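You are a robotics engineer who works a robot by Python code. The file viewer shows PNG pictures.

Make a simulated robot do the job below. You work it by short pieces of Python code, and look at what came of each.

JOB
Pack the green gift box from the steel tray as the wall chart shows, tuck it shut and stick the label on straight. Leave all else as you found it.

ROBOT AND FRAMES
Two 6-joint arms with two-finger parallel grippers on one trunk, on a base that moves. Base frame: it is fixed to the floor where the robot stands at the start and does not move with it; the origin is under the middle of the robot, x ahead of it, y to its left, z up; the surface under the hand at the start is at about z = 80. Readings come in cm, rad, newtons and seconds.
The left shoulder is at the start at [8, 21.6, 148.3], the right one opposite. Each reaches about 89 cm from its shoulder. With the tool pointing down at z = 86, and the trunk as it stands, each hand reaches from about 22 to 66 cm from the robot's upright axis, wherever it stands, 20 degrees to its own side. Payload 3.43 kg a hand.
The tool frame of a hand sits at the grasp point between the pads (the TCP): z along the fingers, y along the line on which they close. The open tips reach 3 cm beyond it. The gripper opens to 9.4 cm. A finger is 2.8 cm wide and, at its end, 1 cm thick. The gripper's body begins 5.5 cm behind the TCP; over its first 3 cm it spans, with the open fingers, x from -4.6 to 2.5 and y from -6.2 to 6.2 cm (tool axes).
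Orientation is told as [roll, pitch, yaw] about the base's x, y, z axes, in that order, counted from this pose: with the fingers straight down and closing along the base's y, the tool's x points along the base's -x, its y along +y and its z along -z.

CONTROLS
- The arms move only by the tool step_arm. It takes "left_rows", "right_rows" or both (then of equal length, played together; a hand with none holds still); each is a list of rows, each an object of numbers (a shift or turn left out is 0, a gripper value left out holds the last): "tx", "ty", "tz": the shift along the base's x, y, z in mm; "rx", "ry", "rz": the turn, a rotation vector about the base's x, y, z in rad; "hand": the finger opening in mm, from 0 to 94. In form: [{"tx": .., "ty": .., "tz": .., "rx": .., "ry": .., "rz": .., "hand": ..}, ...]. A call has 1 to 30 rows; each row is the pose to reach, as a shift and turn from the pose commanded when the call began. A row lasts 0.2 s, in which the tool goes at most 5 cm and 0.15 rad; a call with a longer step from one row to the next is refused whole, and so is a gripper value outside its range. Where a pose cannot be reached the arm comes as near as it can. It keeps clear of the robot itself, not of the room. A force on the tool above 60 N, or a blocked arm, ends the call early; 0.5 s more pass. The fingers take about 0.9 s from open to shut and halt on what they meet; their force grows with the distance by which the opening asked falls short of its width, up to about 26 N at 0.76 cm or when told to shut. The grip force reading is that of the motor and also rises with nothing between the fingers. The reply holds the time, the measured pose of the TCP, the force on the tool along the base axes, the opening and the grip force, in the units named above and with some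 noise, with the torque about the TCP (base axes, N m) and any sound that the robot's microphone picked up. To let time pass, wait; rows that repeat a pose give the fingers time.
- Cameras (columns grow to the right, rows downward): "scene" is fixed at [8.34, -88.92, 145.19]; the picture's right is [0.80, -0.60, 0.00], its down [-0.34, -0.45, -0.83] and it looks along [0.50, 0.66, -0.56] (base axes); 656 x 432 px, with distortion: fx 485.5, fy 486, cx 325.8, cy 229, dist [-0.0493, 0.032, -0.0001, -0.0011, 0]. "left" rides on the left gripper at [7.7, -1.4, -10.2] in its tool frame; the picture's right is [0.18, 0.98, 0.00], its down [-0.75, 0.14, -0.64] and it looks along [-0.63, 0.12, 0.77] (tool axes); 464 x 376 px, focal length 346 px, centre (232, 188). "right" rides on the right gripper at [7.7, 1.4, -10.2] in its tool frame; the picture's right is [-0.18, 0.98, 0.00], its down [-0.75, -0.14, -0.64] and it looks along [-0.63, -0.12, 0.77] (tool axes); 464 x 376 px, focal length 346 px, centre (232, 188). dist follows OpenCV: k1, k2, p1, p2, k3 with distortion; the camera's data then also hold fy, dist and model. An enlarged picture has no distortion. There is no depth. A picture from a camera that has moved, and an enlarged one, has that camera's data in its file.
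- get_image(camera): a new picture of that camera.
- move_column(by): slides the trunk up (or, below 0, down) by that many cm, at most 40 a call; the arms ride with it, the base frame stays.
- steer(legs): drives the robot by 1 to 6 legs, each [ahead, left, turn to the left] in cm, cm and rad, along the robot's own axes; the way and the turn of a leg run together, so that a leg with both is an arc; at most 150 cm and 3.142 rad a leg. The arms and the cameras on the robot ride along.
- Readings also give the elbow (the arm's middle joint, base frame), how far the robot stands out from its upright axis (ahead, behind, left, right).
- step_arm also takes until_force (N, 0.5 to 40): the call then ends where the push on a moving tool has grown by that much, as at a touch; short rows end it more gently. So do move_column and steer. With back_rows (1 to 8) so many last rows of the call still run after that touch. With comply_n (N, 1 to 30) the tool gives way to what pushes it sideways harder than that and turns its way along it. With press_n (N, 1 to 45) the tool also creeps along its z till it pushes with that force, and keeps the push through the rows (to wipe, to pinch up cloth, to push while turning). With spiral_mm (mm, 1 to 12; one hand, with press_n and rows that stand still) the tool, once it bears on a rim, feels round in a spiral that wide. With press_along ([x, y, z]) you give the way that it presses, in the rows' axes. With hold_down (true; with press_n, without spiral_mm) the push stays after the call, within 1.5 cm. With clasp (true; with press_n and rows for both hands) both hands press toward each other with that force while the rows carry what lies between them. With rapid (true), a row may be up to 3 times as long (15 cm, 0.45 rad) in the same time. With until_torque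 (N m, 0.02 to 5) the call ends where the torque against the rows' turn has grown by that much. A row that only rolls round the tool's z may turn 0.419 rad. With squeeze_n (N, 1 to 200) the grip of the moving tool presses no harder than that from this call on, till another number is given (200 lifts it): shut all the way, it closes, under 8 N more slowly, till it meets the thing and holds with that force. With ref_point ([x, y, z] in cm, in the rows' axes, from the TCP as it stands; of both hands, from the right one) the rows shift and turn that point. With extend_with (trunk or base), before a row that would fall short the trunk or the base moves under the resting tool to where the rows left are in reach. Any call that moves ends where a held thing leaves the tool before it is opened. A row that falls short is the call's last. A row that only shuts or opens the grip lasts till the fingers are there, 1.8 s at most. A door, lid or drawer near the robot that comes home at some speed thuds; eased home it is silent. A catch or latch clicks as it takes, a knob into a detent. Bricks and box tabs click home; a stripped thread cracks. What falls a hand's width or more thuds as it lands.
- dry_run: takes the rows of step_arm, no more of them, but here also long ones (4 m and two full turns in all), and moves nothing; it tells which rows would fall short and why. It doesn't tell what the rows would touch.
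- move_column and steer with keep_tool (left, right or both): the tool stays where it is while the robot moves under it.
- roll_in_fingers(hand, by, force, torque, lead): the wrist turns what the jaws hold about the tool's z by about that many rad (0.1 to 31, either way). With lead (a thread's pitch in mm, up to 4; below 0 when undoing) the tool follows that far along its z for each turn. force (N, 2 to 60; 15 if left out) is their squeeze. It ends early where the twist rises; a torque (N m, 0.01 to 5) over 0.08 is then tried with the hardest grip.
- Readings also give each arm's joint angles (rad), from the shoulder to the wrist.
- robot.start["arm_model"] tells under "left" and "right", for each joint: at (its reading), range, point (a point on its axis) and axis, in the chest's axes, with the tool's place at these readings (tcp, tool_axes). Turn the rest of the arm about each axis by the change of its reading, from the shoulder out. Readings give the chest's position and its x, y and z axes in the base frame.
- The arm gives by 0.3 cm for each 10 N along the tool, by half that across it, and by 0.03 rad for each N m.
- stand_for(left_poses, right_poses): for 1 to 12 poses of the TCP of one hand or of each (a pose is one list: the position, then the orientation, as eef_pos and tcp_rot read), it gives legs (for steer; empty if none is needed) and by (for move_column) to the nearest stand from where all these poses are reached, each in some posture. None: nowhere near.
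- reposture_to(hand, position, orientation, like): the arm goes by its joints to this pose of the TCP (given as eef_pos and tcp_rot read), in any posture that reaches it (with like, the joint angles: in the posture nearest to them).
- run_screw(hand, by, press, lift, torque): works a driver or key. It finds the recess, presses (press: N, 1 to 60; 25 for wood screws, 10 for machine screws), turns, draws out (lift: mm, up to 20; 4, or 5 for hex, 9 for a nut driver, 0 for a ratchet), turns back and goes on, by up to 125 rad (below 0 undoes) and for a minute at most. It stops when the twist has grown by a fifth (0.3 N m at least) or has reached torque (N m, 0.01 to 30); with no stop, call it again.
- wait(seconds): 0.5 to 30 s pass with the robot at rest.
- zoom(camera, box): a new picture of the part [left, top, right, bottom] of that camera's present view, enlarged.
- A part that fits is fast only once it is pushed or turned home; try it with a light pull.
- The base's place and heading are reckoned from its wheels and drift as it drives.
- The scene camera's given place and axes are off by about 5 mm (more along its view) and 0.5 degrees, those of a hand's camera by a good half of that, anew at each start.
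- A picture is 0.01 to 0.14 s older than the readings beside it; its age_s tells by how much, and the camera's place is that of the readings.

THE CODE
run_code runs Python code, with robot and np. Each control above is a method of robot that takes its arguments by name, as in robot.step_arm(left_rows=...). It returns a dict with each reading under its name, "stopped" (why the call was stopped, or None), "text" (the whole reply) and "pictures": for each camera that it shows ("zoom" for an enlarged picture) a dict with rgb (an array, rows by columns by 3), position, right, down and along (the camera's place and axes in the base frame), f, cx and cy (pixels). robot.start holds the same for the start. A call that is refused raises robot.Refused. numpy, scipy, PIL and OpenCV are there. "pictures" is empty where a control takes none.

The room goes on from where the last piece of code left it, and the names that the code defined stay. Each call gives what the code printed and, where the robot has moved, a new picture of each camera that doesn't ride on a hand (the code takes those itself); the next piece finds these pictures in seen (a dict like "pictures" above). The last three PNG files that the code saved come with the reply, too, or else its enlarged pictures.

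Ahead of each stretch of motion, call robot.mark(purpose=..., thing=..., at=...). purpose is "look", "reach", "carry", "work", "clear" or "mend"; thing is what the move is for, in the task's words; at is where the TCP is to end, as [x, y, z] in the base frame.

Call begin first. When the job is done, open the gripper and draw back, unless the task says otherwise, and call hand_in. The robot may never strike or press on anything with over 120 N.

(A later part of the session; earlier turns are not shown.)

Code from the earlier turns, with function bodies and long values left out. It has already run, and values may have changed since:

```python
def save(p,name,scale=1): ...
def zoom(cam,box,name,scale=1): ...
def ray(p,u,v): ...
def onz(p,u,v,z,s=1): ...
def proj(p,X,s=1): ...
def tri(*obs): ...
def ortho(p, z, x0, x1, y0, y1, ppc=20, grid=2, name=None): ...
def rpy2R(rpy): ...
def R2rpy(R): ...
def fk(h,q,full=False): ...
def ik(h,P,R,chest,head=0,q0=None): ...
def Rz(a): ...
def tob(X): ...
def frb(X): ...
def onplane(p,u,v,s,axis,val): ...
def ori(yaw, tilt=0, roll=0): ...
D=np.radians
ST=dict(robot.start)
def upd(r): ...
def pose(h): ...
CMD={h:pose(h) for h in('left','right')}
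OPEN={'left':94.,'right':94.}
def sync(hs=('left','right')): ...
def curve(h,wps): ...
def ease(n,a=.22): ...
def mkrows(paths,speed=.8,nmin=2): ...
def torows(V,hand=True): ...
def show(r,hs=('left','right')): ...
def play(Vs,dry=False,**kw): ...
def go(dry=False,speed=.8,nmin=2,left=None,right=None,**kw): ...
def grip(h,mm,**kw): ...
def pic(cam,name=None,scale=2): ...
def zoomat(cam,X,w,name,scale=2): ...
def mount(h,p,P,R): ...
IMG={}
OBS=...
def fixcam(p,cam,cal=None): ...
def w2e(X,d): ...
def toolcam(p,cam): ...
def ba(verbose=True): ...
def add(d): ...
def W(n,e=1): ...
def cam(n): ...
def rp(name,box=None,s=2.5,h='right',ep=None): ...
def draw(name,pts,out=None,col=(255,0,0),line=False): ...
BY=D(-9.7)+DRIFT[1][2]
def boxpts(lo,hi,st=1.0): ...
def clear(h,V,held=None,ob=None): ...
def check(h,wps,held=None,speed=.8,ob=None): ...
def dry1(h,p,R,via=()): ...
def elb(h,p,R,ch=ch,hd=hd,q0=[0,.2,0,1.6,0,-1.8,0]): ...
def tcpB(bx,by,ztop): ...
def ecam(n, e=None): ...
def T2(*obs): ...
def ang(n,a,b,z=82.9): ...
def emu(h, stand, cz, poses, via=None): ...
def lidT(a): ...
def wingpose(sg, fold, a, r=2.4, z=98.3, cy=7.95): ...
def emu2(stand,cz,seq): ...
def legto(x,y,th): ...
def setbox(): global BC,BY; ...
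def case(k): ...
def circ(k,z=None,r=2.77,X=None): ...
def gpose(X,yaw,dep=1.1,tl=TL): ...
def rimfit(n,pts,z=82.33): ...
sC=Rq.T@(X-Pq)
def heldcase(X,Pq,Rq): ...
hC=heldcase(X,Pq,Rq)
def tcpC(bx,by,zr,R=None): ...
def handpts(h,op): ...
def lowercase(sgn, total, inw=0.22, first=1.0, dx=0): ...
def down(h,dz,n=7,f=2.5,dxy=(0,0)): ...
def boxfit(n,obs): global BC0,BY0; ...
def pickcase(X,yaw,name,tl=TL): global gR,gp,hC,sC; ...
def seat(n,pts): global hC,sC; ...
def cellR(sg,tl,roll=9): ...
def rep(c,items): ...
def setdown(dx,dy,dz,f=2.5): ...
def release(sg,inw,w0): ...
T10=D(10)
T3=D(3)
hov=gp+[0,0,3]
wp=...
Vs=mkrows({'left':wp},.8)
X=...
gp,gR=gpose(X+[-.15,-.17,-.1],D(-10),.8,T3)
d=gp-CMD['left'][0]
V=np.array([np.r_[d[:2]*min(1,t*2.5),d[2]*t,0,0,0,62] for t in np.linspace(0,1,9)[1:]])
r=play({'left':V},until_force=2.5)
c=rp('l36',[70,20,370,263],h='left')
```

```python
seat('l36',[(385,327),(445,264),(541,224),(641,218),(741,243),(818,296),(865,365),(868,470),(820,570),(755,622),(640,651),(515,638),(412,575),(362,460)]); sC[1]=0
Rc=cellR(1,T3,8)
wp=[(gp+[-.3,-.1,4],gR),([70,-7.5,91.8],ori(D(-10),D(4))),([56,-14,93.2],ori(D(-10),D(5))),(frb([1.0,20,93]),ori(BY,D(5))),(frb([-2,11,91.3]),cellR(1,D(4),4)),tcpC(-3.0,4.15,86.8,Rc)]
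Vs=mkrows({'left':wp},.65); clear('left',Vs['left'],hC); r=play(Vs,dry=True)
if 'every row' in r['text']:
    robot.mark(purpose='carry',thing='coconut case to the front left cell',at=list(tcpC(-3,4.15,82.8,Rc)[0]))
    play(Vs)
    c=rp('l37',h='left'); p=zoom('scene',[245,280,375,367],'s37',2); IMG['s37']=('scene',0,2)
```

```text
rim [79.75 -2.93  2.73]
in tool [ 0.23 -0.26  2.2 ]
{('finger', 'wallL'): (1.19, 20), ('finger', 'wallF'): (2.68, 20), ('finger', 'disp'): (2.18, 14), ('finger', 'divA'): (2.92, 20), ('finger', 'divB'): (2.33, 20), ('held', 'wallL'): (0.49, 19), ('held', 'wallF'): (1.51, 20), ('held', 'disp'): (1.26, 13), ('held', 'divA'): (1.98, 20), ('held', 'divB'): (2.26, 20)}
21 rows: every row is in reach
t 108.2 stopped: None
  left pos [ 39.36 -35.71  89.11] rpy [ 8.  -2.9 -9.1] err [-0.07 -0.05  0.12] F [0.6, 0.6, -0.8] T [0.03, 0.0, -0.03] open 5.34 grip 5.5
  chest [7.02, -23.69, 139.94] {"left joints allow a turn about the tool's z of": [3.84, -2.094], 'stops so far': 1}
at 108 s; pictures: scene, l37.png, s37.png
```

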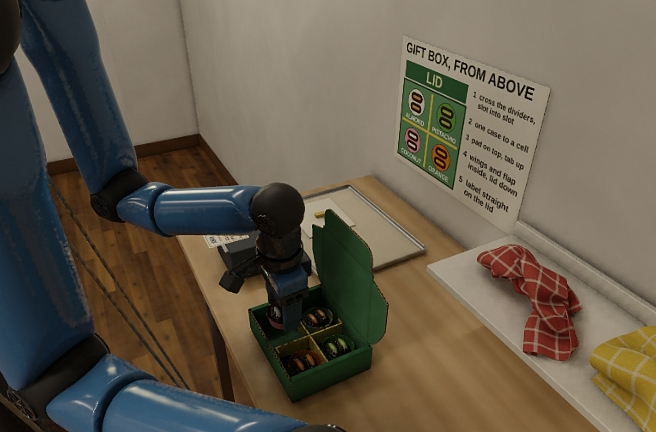

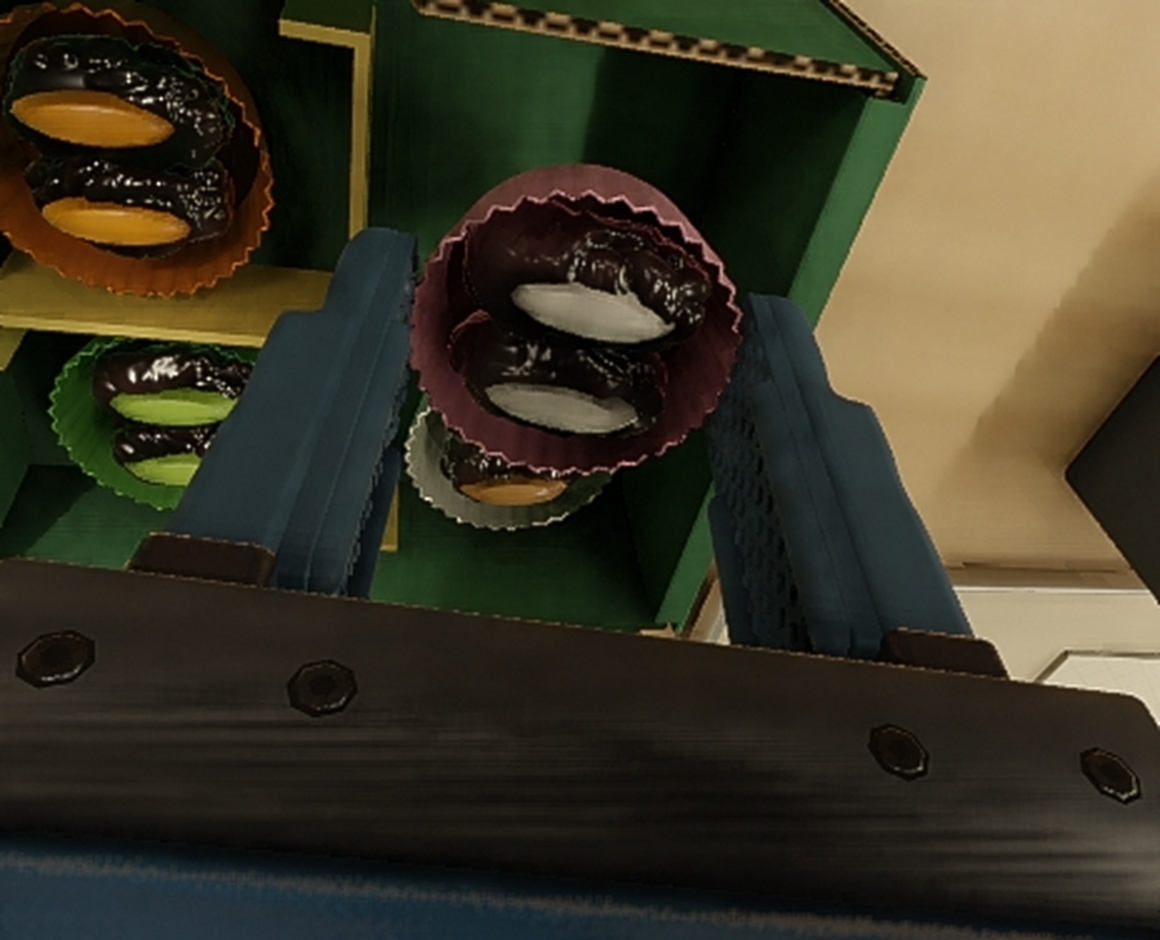

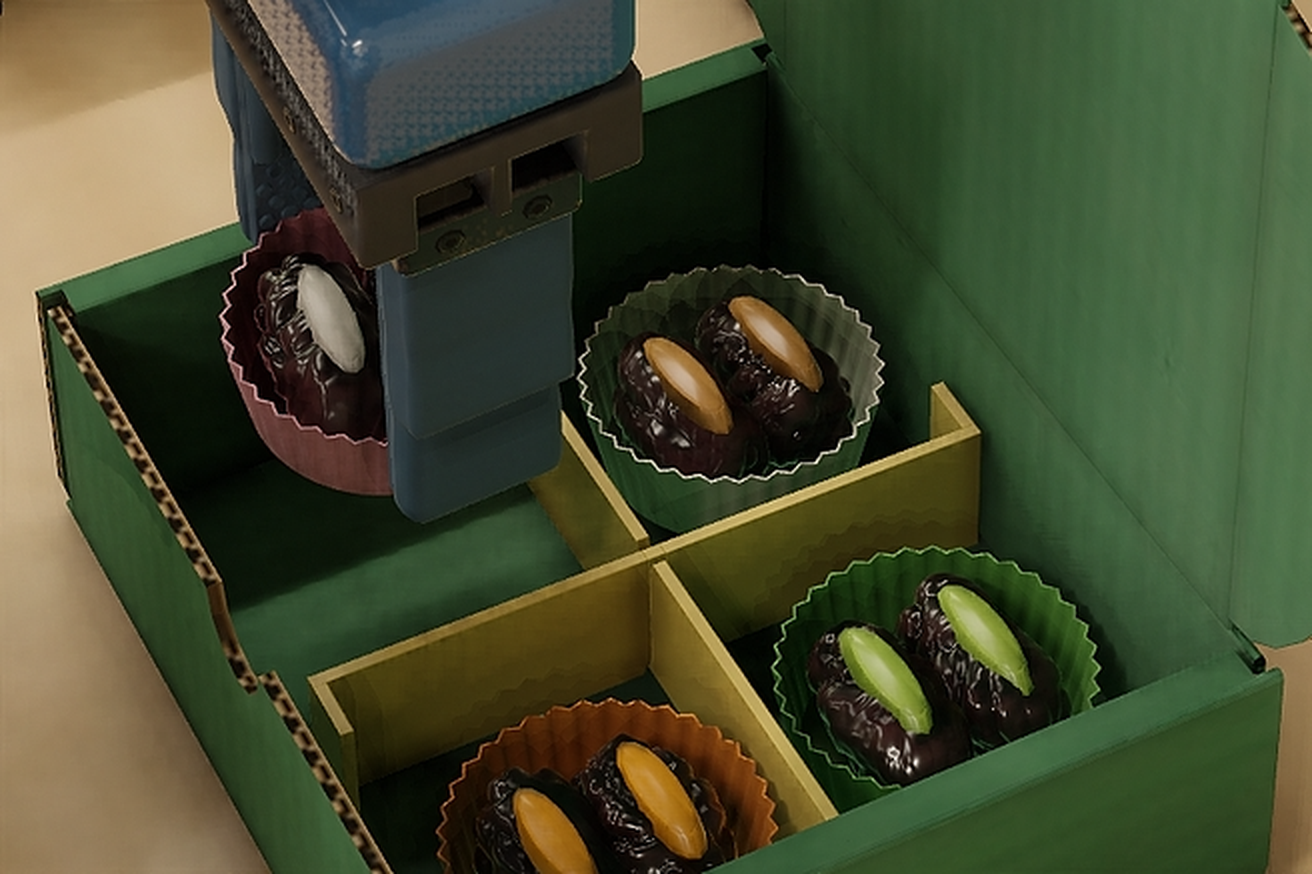

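```python
rep(c,[('L in a',(866,100),85.2),('L in b',(788,293),85.2),('L in c',(656,620),85.2),('B a',(361,50),83.1),('B b',(357,228),83.1),('A r',(2,322),83.1),('A mid',(255,343),83.1),('front in',(700,55),85.2)])
```

```text
L in a [-6.89  8.25 85.2 ]
L in b [-3.32  8.24 85.2 ]
L in c [ 6.77  8.24 85.2 ]
B a [-5.8  0.4 83.1]
B b [-2.58  0.37 83.1 ]
A r [ 0.22 -6.28 83.1 ]
A mid [ 0.27 -1.64 83.1 ]
front in [-7.16  5.38 85.2 ]
case [-3.06  4.09 86.92] cmd case [-3.    4.15 86.8 ]
at 108 s; pictures: none, as the robot has not moved
```

```python
setdown(0,0.1,4.1)
c=rp('l38',h='left'); p=zoom('scene',[245,280,375,367],'s38',2); IMG['s38']=('scene',0,2)
```

```text
t 110.6 stopped: None
  left pos [ 39.54 -35.39  84.99] rpy [ 8.  -2.9 -9.1] err [0.1  0.17 0.1 ] F [0.3, 0.9, -0.6] T [0.04, 0.0, -0.01] open 5.34 grip 5.3
  chest [7.03, -23.67, 139.94] {"left joints allow a turn about the tool's z of": [3.84, -2.094], 'stops so far': 1}
case [-2.93  4.43 82.8 ]
at 111 s; pictures: scene, l38.png, s38.png
```

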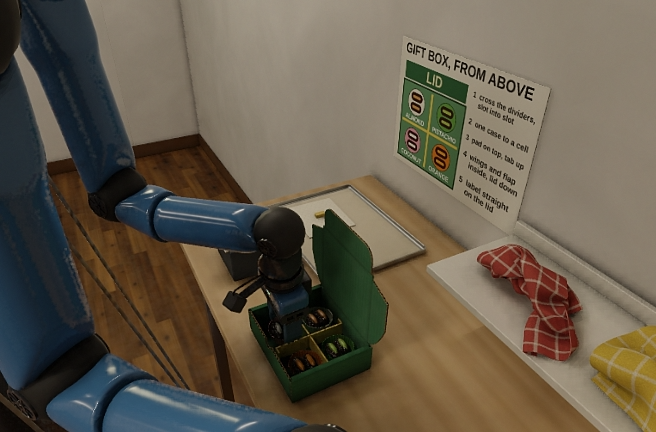

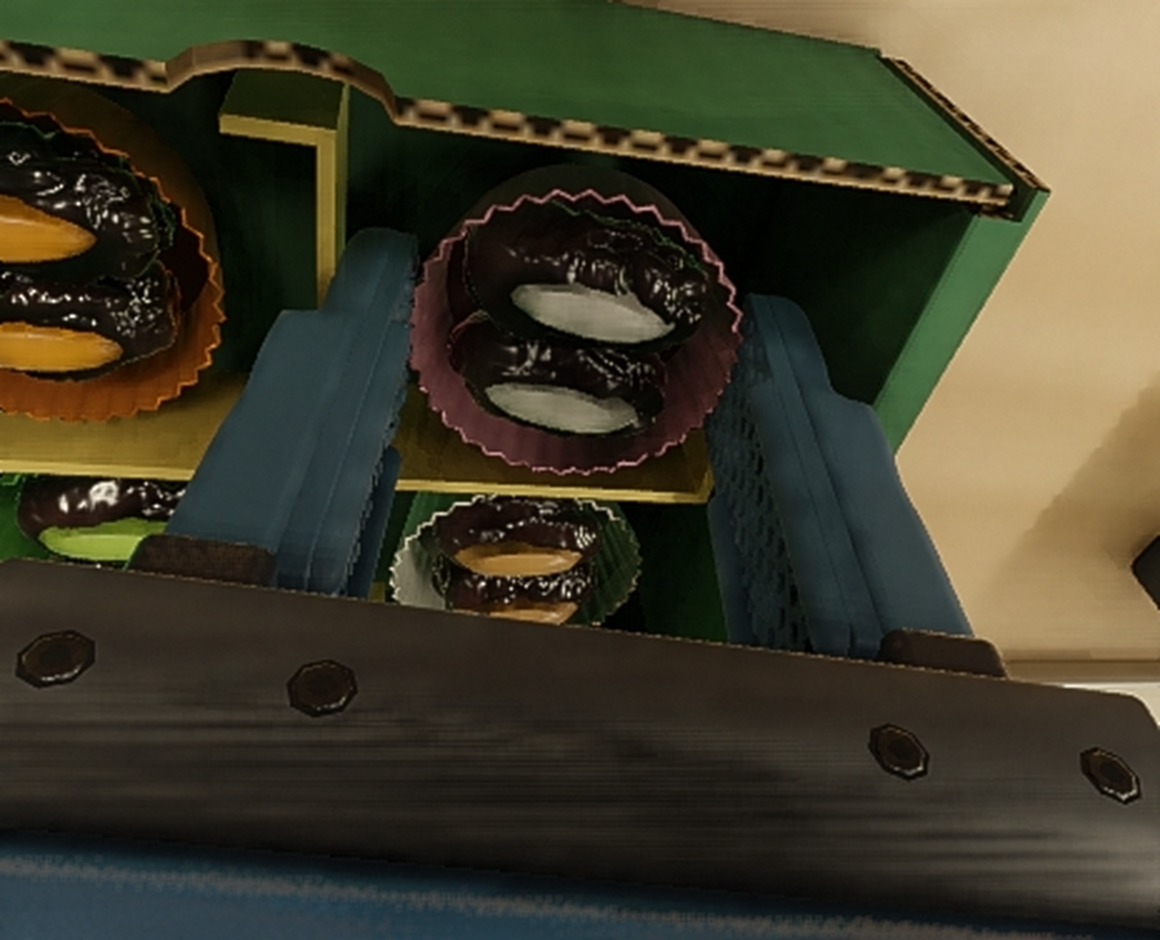

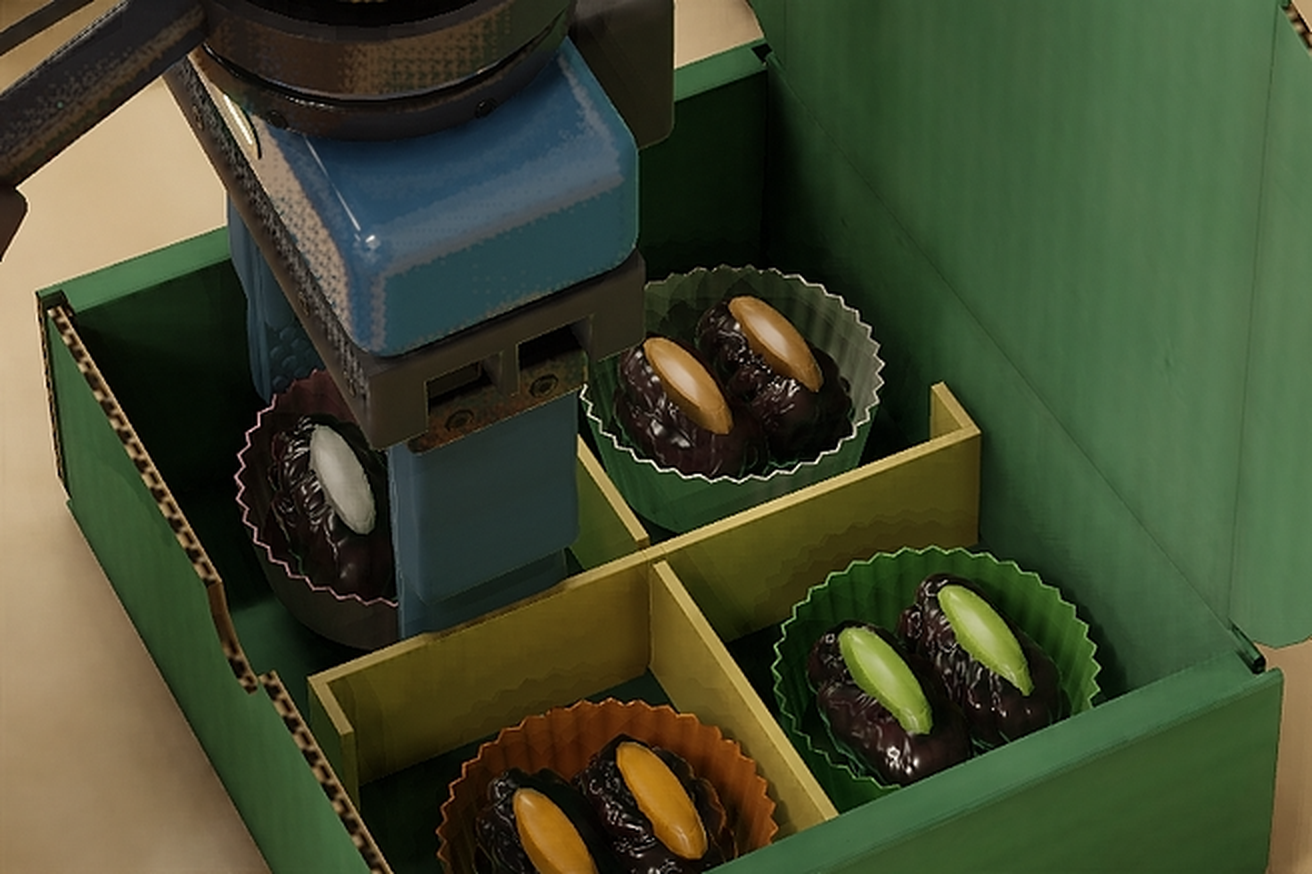

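```python
robot.mark(purpose='clear',thing='coconut case',at=list(frb([-2.5,6,90.3])))
release(1,.16,53.4)
p0,Rc=CMD['left']
go(left=[(p0+[0,0,2.2],Rc),(p0+Rz(BY)@[0,0,4.2],Rc),(frb([-2.5,6,90.5]),cellR(1,T3,4))],speed=.45,squeeze_n=200)
c=rp('l39',h='left'); p=zoom('scene',[240,265,380,402],'s39',2); IMG['s39']=('scene',0,2)
add({'tab_nl':[('r2b',651,250),('l15a',897,362)],'tab_fr':[('r2b',556,386),('l15a',856,477)],'tab_fl':[('r2b',630,375),('l15a',938,452)],'tab_nr':[('r2b',572,262),('l15a',808,391)]})
for n in('tab_nl','tab_fr','tab_fl','tab_nr'): print(n,T2(*OBS.pop(n)))
cs=np.array([W(n,2) for n in('padNR','padFR','padFL','padNL')]); PC=cs.mean(0); dd=(cs[1]-cs[0]+cs[2]-cs[3])/2; d2=(cs[3]-cs[0]+cs[2]-cs[1])/2
PY=(np.arctan2(dd[1],dd[0])+np.arctan2(d2[1],d2[0])-np.pi/2)/2; print(PC,np.degrees(PY),np.linalg.norm(dd),np.linalg.norm(d2))
```

```text
t 111.2 stopped: None
  left pos [ 39.51 -35.71  84.86] rpy [ 8.  -2.9 -9.1] err [ 0.09  0.01 -0.03] F [-0.9, 0.5, 0.1] T [0.0, -0.01, -0.01] open 5.77 grip 0.1
  chest [7.03, -23.68, 139.94] {'left_mean force': [0.01, -0.11, 0.08], 'right_mean force': [-0.02, 0.24, 0.21], "left joints allow a turn about the tool's z of": [3.84, -2.094], 'stops so far': 1}
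t 112.5 stopped: None
  left pos [ 40.16 -33.49  90.63] rpy [ 4.  -3.  -9.1] err [0.03 0.09 0.13] F [0.8, -0.7, 0.4] T [0.03, 0.01, 0.01] open 5.77 grip 0.1
  chest [7.1, -23.69, 140.09] {"left joints allow a turn about the tool's z of": [3.84, -2.094], 'stops so far': 1}
tab_nl (array([67.36, -6.76, 81.55]), [0.03, 0.03])
tab_fr (array([69.37, -8.38, 81.66]), [0.03, 0.03])
tab_fl (array([69.55, -7.2 , 81.72]), [0.05, 0.05])
tab_nr (array([67.14, -7.98, 81.52]), [0.03, 0.03])
[68.2  -7.57 80.78] -11.154032547142949 12.061145595898239 14.022089878931999
at 112 s; pictures: scene, l39.png, s39.png
```

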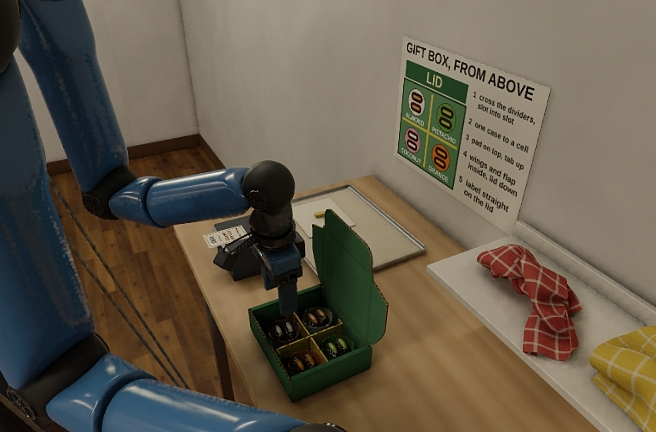

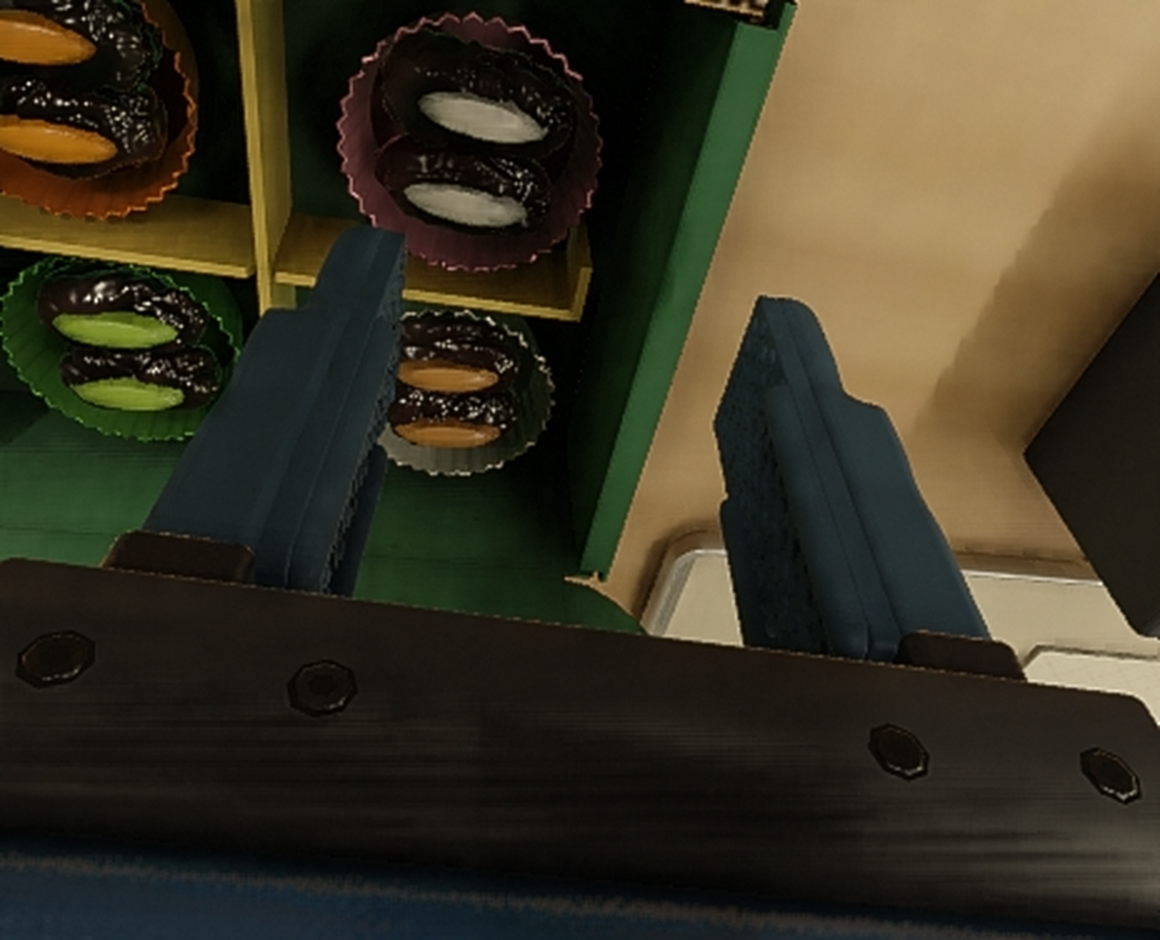

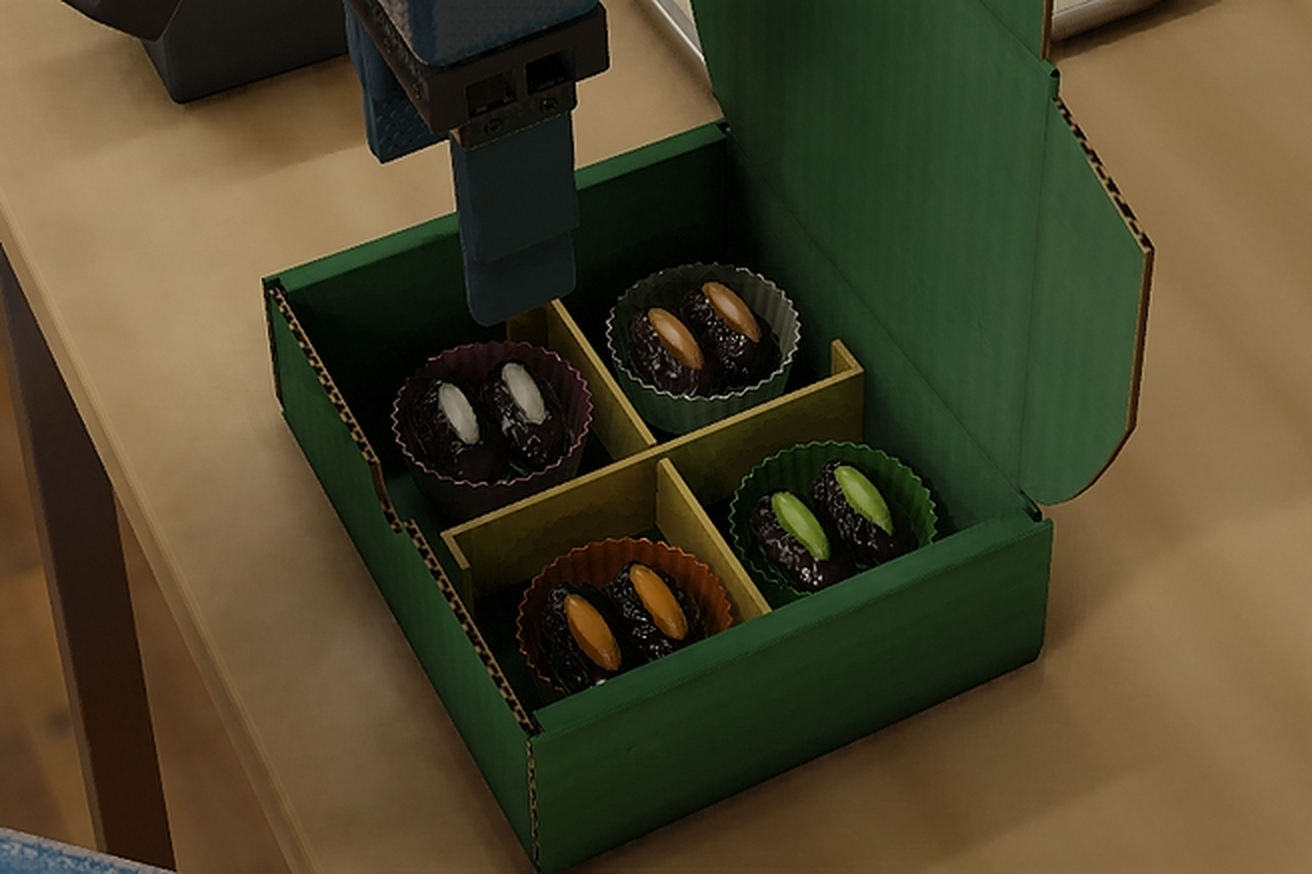

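```python
boxfit('s39',{'FRtop':(535,741),'FLtop':(262,280),'BRtop':(1054,523),'BRbot':(1042,657)})
rep(c,[('L in a',(738,25),85.2),('L in b',(583,565),85.2),('B a',(244,2),83.1),('cross',(264,274),83.1),('A l',(579,321),83.1),('A foot',(592,267),83.1)])
print('coconut',tob(rimfit('l39',[(337,130),(355,72),(415,22),(473,12),(547,40),(596,105),(600,180),(560,243),(480,271),(420,262)])))
RP0=ori(PY); gp=np.r_[PC[:2]+[.15,.0],83.85]; hov=gp+[0,0,2.6]
wp=[(frb([-1,17,92.2]),ori(BY,D(2)),45),([54,-13.5,92.2],ori(PY,D(2)),32),([65,-8.3,89.3],RP0,28),(hov,RP0,28)]
Vs=mkrows({'left':wp},.75); clear('left',Vs['left']); r=play(Vs,dry=True)
if 'every row' in r['text']:
    robot.mark(purpose='reach',thing='pad, by its tab',at=list(gp))
    play(Vs); c=rp('l40',h='left')
```

```text
moved [-0.06 -0.44] 0.79 res 0.05
box [ 41.71 -39.85   0.  ] -8.634988461757253
L in a [-6.84  8.25 85.2 ]
L in b [ 6.68  8.24 85.2 ]
B a [-5.21  0.06 83.1 ]
cross [ 0.28  0.06 83.1 ]
A l [ 0.48  7.1  83.1 ]
A foot [-0.97  7.13 83.1 ]
case [-2.6   6.21 88.43] cmd case [-2.62  6.12 88.3 ]
rim [ 39.65 -35.22   2.76]
coconut [-2.73  4.28 82.33]
{('finger', 'wallL'): (2.53, 0), ('finger', 'disp'): (1.55, 4)}
13 rows: every row is in reach
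t 115.9 stopped: None
  left pos [68.36 -7.5  86.51] rpy [  0.2   0.1 -11.2] err [0.01 0.07 0.06] F [0.5, 0.2, 0.8] T [0.04, -0.01, 0.01] open 2.86 grip 0.1
  chest [7.12, -23.64, 139.99] {"left joints allow a turn about the tool's z of": [2.793, -3.142], 'stops so far': 1}
at 116 s; pictures: scene, l40.png
```

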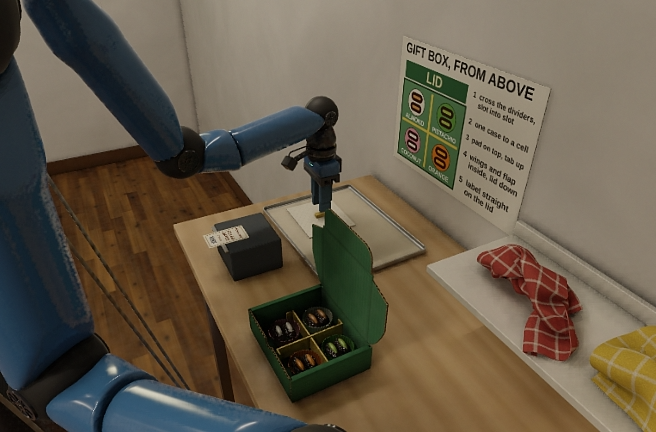

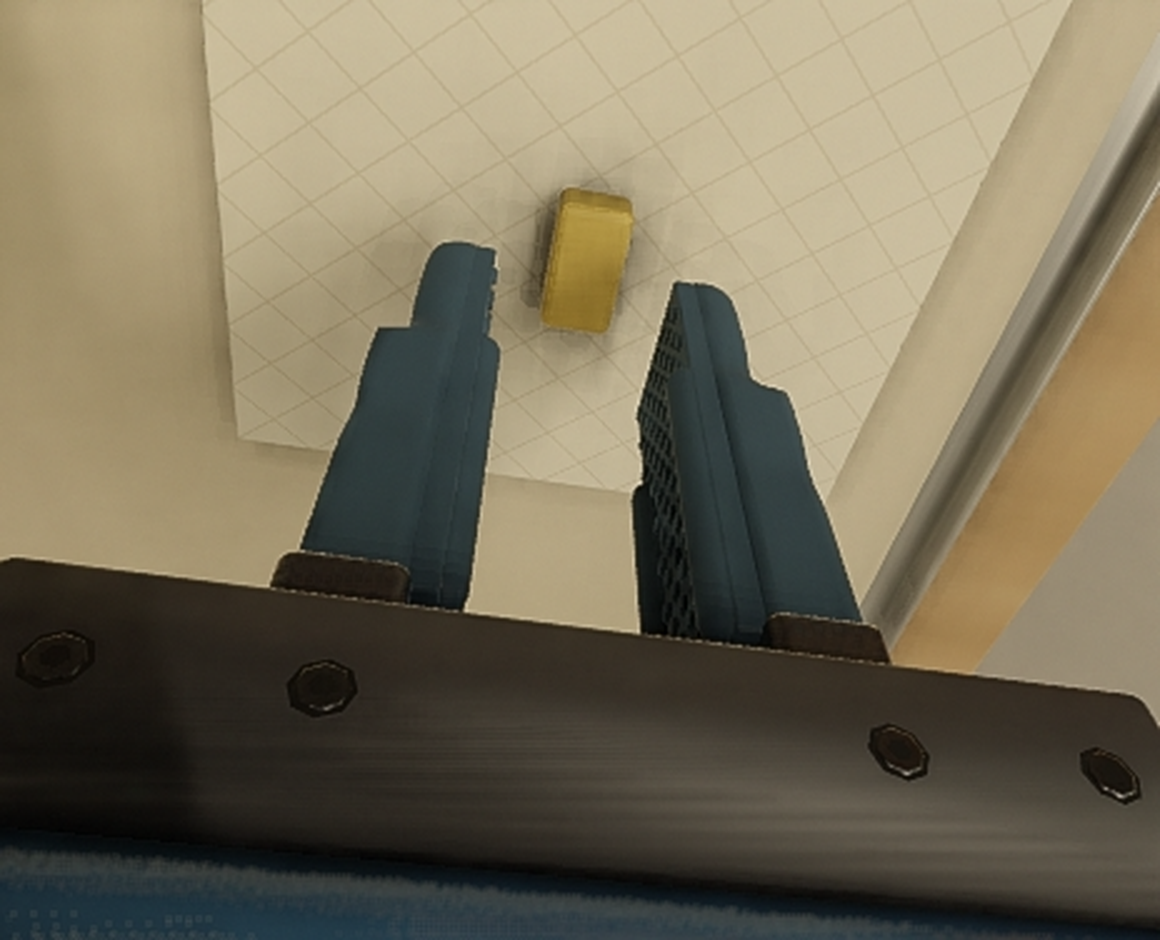

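```python
Rl=Rz(-PY)
for n,uv,z in [('R a',(201,2),80.78),('FR',(238,438),80.78),('L a',(1071,2),80.78),('L b',(829,497),80.78),('far',(630,492),80.78),('tab nr',(560,205),81.6),('tab nl',(634,215),81.6),('tab fr',(541,324),81.6),('tab fl',(608,333),81.6)]: print(n,Rl@(onz(c,*uv,z,2.5)-PC))
tc=np.mean([onz(c,*uv,81.6,2.5) for uv in[(560,205),(634,215),(541,324),(608,333)]],0); print(tc)
gp=np.r_[tc[:2]+[-.05,-.1],83.75]
d=gp-CMD['left'][0]
V=np.array([np.r_[d[:2]*min(1,t*2.5),d[2]*t,0,0,0,24] for t in np.linspace(0,1,8)[1:]])
r=play({'left':V},until_force=2.5)
if not r['stopped']:
    grip('left',0,squeeze_n=14)
c=rp('l41',h='left')
```

```text
R a [-3.08 -6.7   0.  ]
FR [ 6.02 -6.71  0.  ]
L a [-5.66  7.19  0.  ]
L b [5.28 7.25 0.  ]
far [6.   2.47 0.  ]
tab nr [-1.12 -0.44  0.82]
tab nl [-1.18  0.89  0.82]
tab fr [ 1.33 -0.4   0.82]
tab fl [1.29 0.93 0.82]
[68.32 -7.35 81.6 ]
t 117.7 stopped: None
  left pos [68.45 -7.36 83.91] rpy [  0.2   0.1 -11.2] err [0.18 0.09 0.16] F [-0.8, -0.8, 0.2] T [0.0, -0.04, 0.02] open 2.41 grip 0.0
  chest [7.14, -23.63, 139.99] {"left joints allow a turn about the tool's z of": [2.793, -3.142], 'stops so far': 1}
t 119.1 stopped: None
  left pos [68.43 -7.34 83.91] rpy [  0.2   0.1 -11.2] err [0.16 0.11 0.16] F [1.1, -0.2, 0.6] T [0.01, -0.01, 0.03] open 1.31 grip 12.9
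  chest [7.13, -23.64, 139.99] {'left_mean force': [0.08, -0.02, 0.08], 'right_mean force': [-0.13, -0.01, 0.07], "left joints allow a turn about the tool's z of": [2.793, -3.142], 'stops so far': 1}
at 119 s; pictures: scene, l41.png
```

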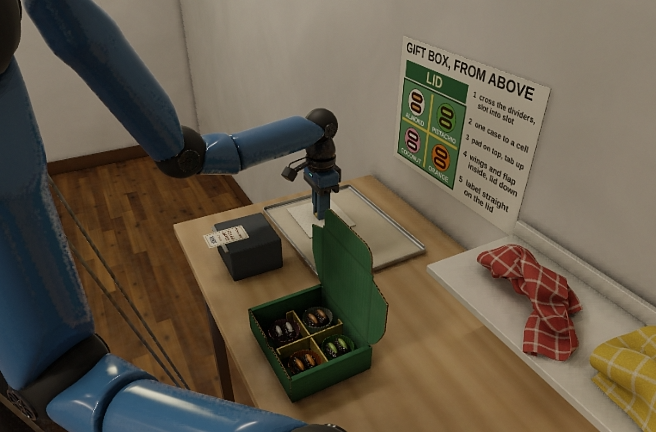

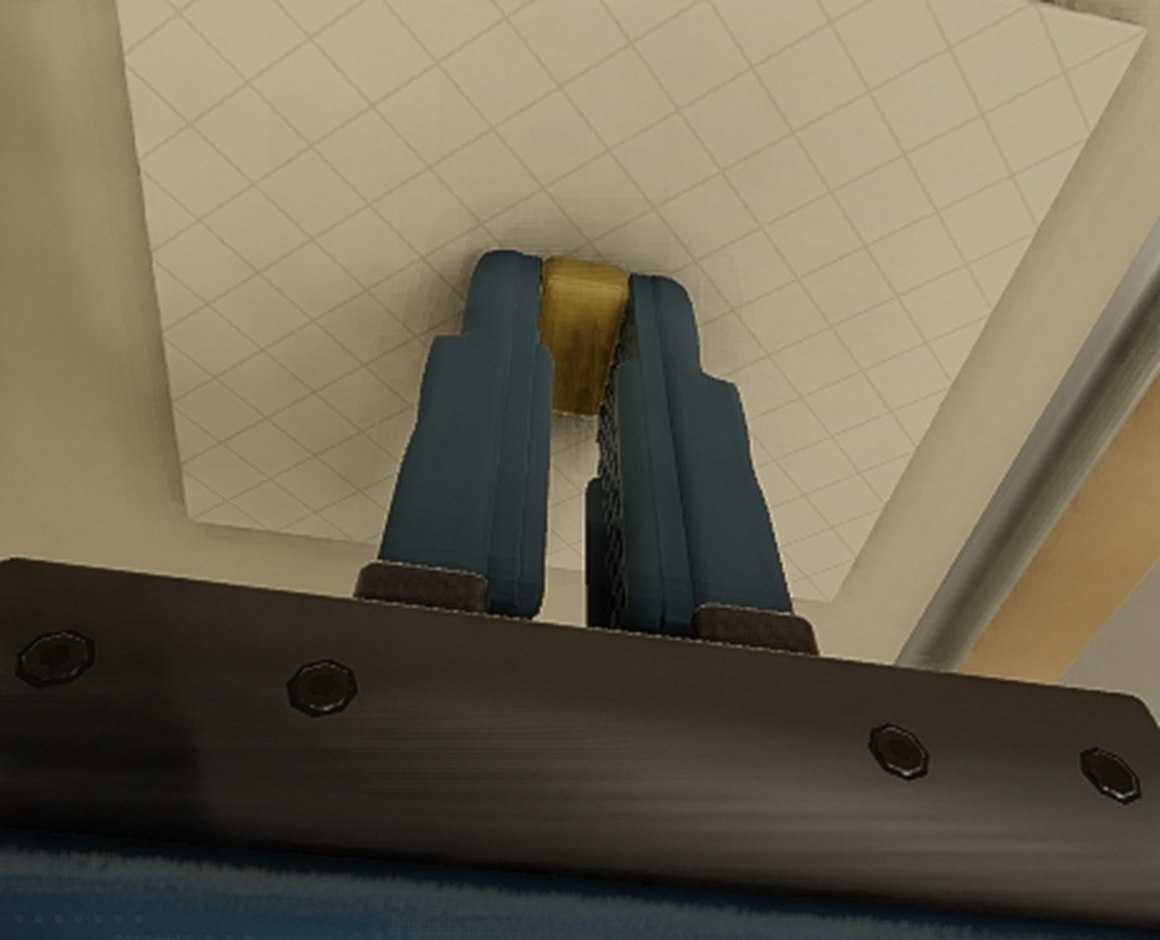

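```python
Pq,Rq=pose('left')
cs=[Rq.T@(onz(c,*uv,80.78,2.5)-Pq) for uv in[(1143,29),(188,519),(834,603),(116,2)]]; print(cs)
sP=(cs[0]+cs[1])/2; print('pad centre',sP)
heldP=(boxpts([-6.05,-7.02,0],[6.05,7.02,.33])+sP,13)
Rpp=ori(BY)
def tcpP(bx,by,z): return frb([bx,by,z])-Rpp@sP,Rpp
wp=[(gp+[-.2,0,3.8],RP0),([64,-9,91.8],RP0),([54,-12.5,92.6],RP0),(frb([1.5,24,92.6]),ori(BY-D(1))),(frb([-0.8,19,92.2]),Rpp),(frb([-0.8,9,91]),Rpp),tcpP(0.2,0,86.6)]
Vs=mkrows({'left':wp},.65); clear('left',Vs['left'],heldP); r=play(Vs,dry=True)
```

```text
[array([6.25, 6.69, 3.16]), array([-5.74, -7.13,  3.1 ]), array([-5.72,  6.9 ,  3.14]), array([ 3.97, -7.12,  3.12])]
pad centre [ 0.26 -0.22  3.13]
{('finger', 'wallL'): (2.44, 14), ('finger', 'disp'): (1.79, 10), ('body', 'lid'): (1.94, 17), ('body', 'wings'): (2.37, 14), ('held', 'lid'): (0.75, 17), ('held', 'wings'): (0.51, 16), ('held', 'wallL'): (1.14, 16), ('held', 'wallR'): (1.53, 17), ('held', 'wallF'): (1.36, 17), ('held', 'disp'): (0.81, 11), ('held', 'wingR'): (1.04, 17)}
18 rows: every row is in reach
at 119 s; pictures: scene
```

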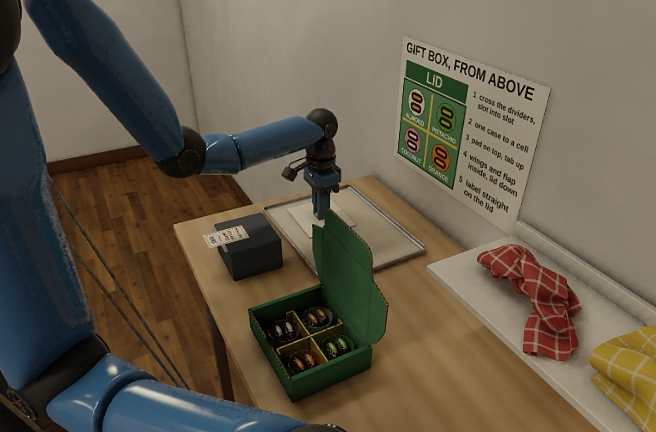

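```python
wp=[(gp+[-.2,0,3.8],RP0),([64,-9,91.8],RP0),([54,-12.5,92.8],RP0),(frb([1.5,24,92.8]),ori(BY-D(1))),(frb([-0.9,18,92.7]),Rpp),(frb([-0.8,8,91.5]),Rpp),(frb([-0.2,2,90.2]),Rpp),tcpP(0.3,0.05,86.4)]
Vs=mkrows({'left':wp},.65); clear('left',Vs['left'],heldP); r=play(Vs,dry=True)
if 'every row' in r['text']:
    robot.mark(purpose='carry',thing='pad onto the dividers, tab up',at=list(tcpP(.5,0,83.45)[0]))
    play(Vs)
    c=rp('l42',h='left'); p=zoom('scene',[240,265,380,402],'s42',2); IMG['s42']=('scene',0,2)
```

```text
{('finger', 'wallL'): (2.98, 14), ('finger', 'disp'): (2.16, 10), ('body', 'lid'): (1.84, 17), ('body', 'wings'): (2.67, 14), ('held', 'lid'): (0.65, 17), ('held', 'wings'): (0.68, 17), ('held', 'wallL'): (1.18, 17), ('held', 'wallR'): (1.45, 17), ('held', 'wallF'): (1.26, 17), ('held', 'disp'): (1.5, 11), ('held', 'wingR'): (1.06, 17), ('held', 'divA'): (2.93, 17), ('held', 'divB'): (2.94, 17)}
18 rows: every row is in reach
t 123.2 stopped: None
  left pos [ 42.38 -39.6   89.7 ] rpy [ 0.1  0.1 -8.4] err [0.08 0.07 0.17] F [-0.5, -0.7, -0.5] T [-0.01, -0.03, -0.03] open 1.34 grip 13.1
  chest [7.14, -23.66, 139.99] {"left joints allow a turn about the tool's z of": [3.84, -2.094], 'stops so far': 1}
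at 123 s; pictures: scene, l42.png, s42.png
```

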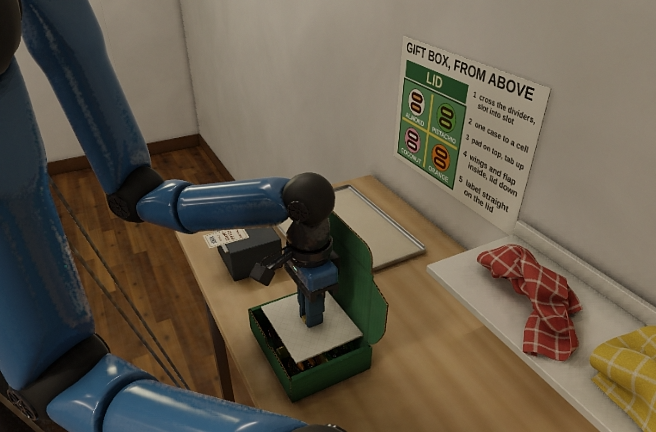

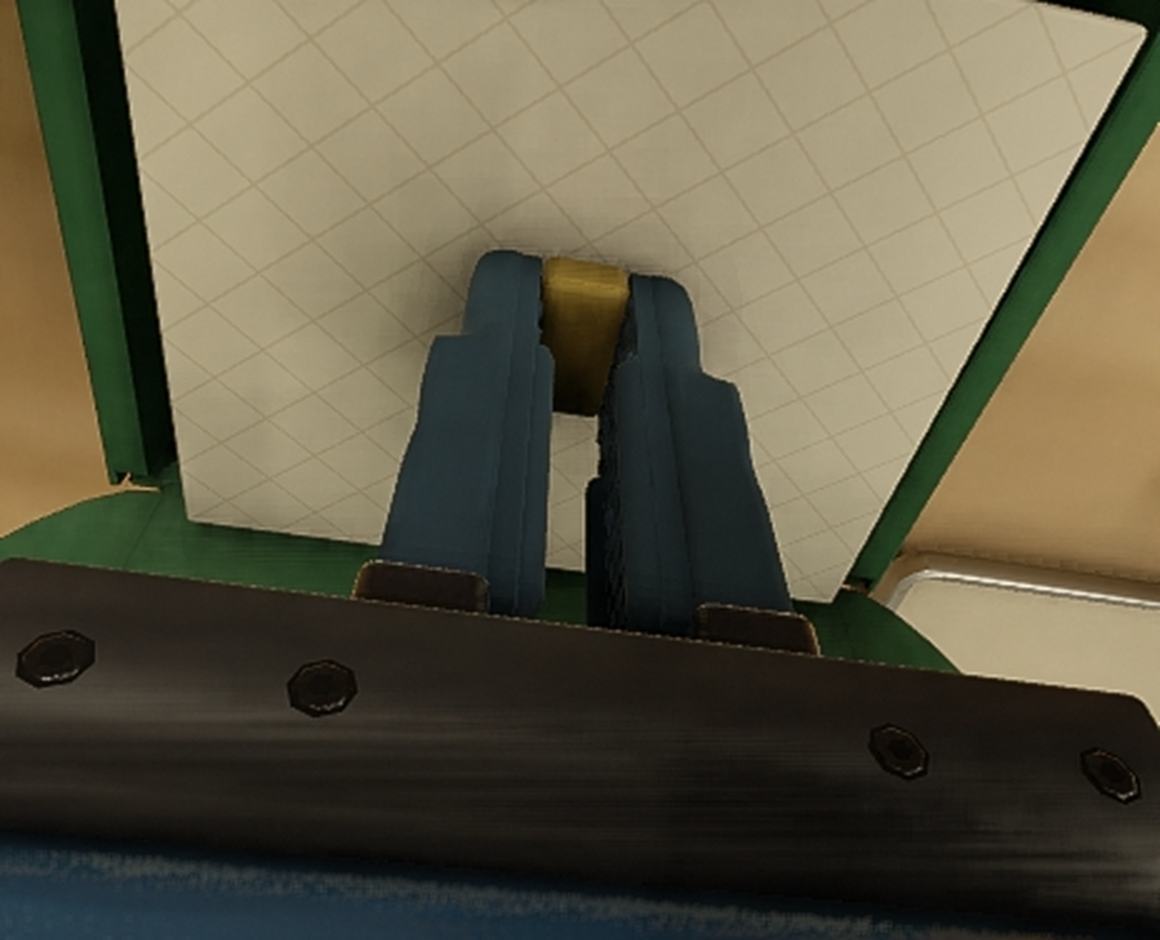

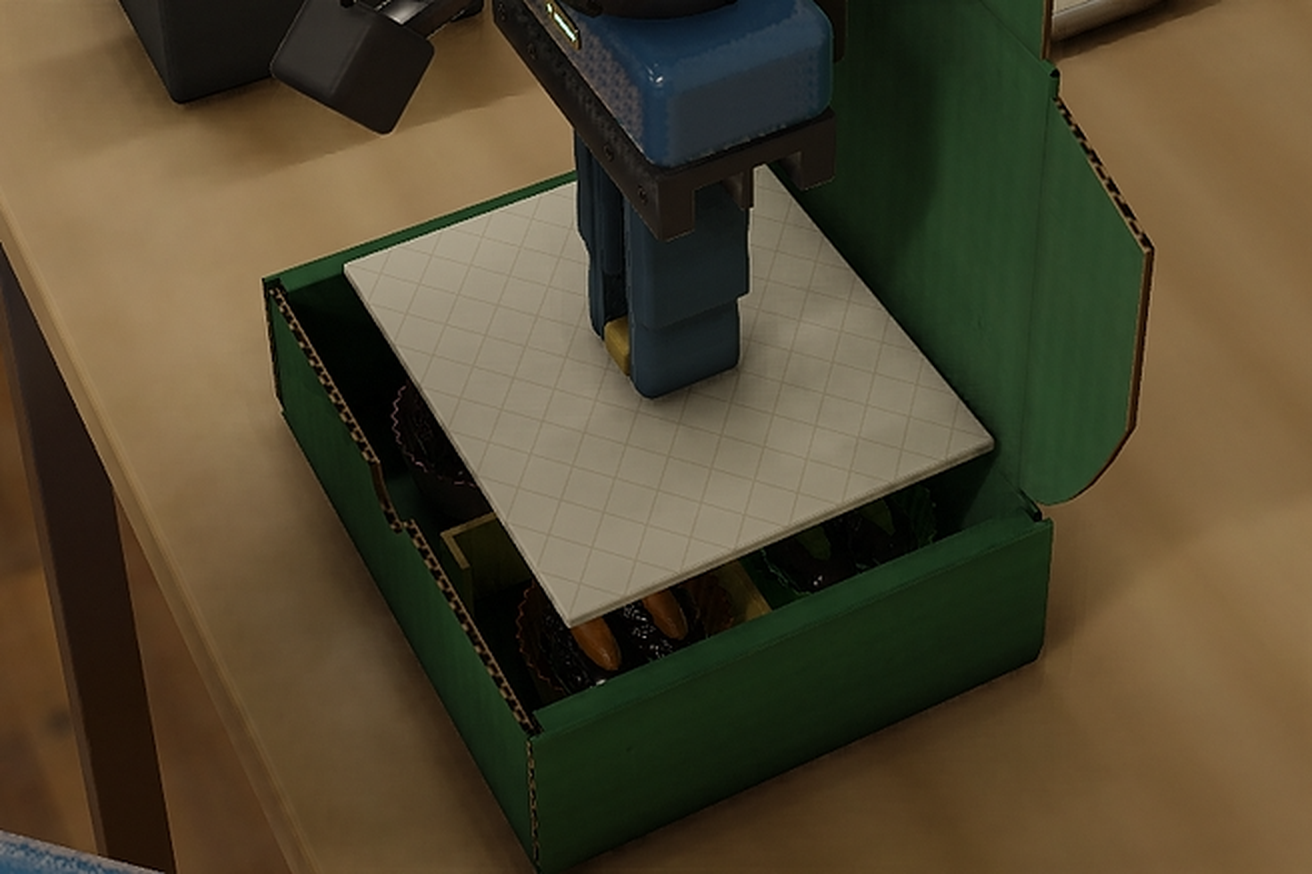

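```python
Pq,Rq=pose('left'); zp=(Pq+Rq@sP)[2]
for n,uv,z in [('R in a',(70,2),85.2),('R in b',(147,470),85.2),('R out a',(16,2),85.2),('R out b',(109,480),85.2),('L out a',(1158,122),85.2),('L out b',(876,582),85.2),('L in a',(1140,55),85.2),('L in b',(855,565),85.2),('hinge R',(160,490),85.2),('hinge L',(843,586),85.2),('pad R a',(116,2),zp),('pad FR',(188,519),zp),('pad FL',(834,603),zp),('pad NL',(1146,31),zp)]: print(n,tob(onz(c,*uv,z,2.5)))
e=ecam('s42')
for uv in[(345,264),(569,620),(993,443)]: print('scene pad',tob(onz(e,*uv,zp,2)))
print(tob(T2(('l42',188,519),('s42',993,443))[0]),tob(T2(('l42',1146,31),('s42',345,264))[0]))
```

```text
R in a [-2.77 -8.06 85.2 ]
R in b [ 6.48 -8.13 85.2 ]
R out a [-2.62 -8.85 85.2 ]
R out b [ 6.93 -8.98 85.2 ]
L out a [-4.22  8.83 85.2 ]
L out b [ 6.86  8.75 85.2 ]
L in a [-5.07  7.95 85.2 ]
L in b [ 6.4   8.02 85.2 ]
hinge R [ 7.03 -7.93 85.2 ]
hinge L [ 7.15  8.02 85.2 ]
pad R a [-3.3  -6.79 86.57]
pad FR [ 6.39 -6.81 86.57]
pad FL [ 6.35  7.16 86.57]
pad NL [-5.56  6.98 86.57]
scene pad [-5.46  7.06 86.57]
scene pad [-5.4  -7.03 86.57]
scene pad [ 6.65 -6.99 86.57]
[ 6.69 -6.89 86.37] [-5.57  6.79 86.84]
at 123 s; pictures: none, as the robot has not moved
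```

```python
V=np.array([np.r_[Rz(BY)@np.array([0.03,-0.2,0])*min(1,t*3)+[0,0,-3.2*t],0,0,-.008*min(1,t*3),13] for t in np.linspace(0,1,11)[1:]])
OPEN['left']=13; end=CMD['left'][0]+V[-1,:3]
r=upd(robot.step_arm(left_rows=torows(V,False),until_force=2.5))
CMD['left']=(np.r_[end[:2],ST['left_eef_pos'][2] if r['stopped'] else end[2]],Rz(-.008)@Rpp); show(r,['left'])
c=rp('l43',h='left'); p=zoom('scene',[240,265,380,402],'s43',2); IMG['s43']=('scene',0,2)
```

```text
t 126.0 stopped: stopped in row 10 (left hand): the force on the tool changed by as much as was asked; the commanded pose now lies on the row's line, as far along as the tool got
  left pos [ 42.32 -39.92  86.65] rpy [ 0.  -0.1 -9.1] err [ 0.02 -0.05  0.  ] F [0.0, -0.3, 1.0] T [0.01, 0.0, -0.03] open 1.34 grip 12.6
  chest [7.13, -23.64, 139.99] {"left joints allow a turn about the tool's z of": [3.84, -2.094], 'stops so far': 1, 'stopped in row 10 (left hand)': "the force on the tool changed by as much as was asked; the commanded pose now lies on the row's line, as far along as the tool got"}
at 126 s; pictures: scene, l43.png, s43.png
```

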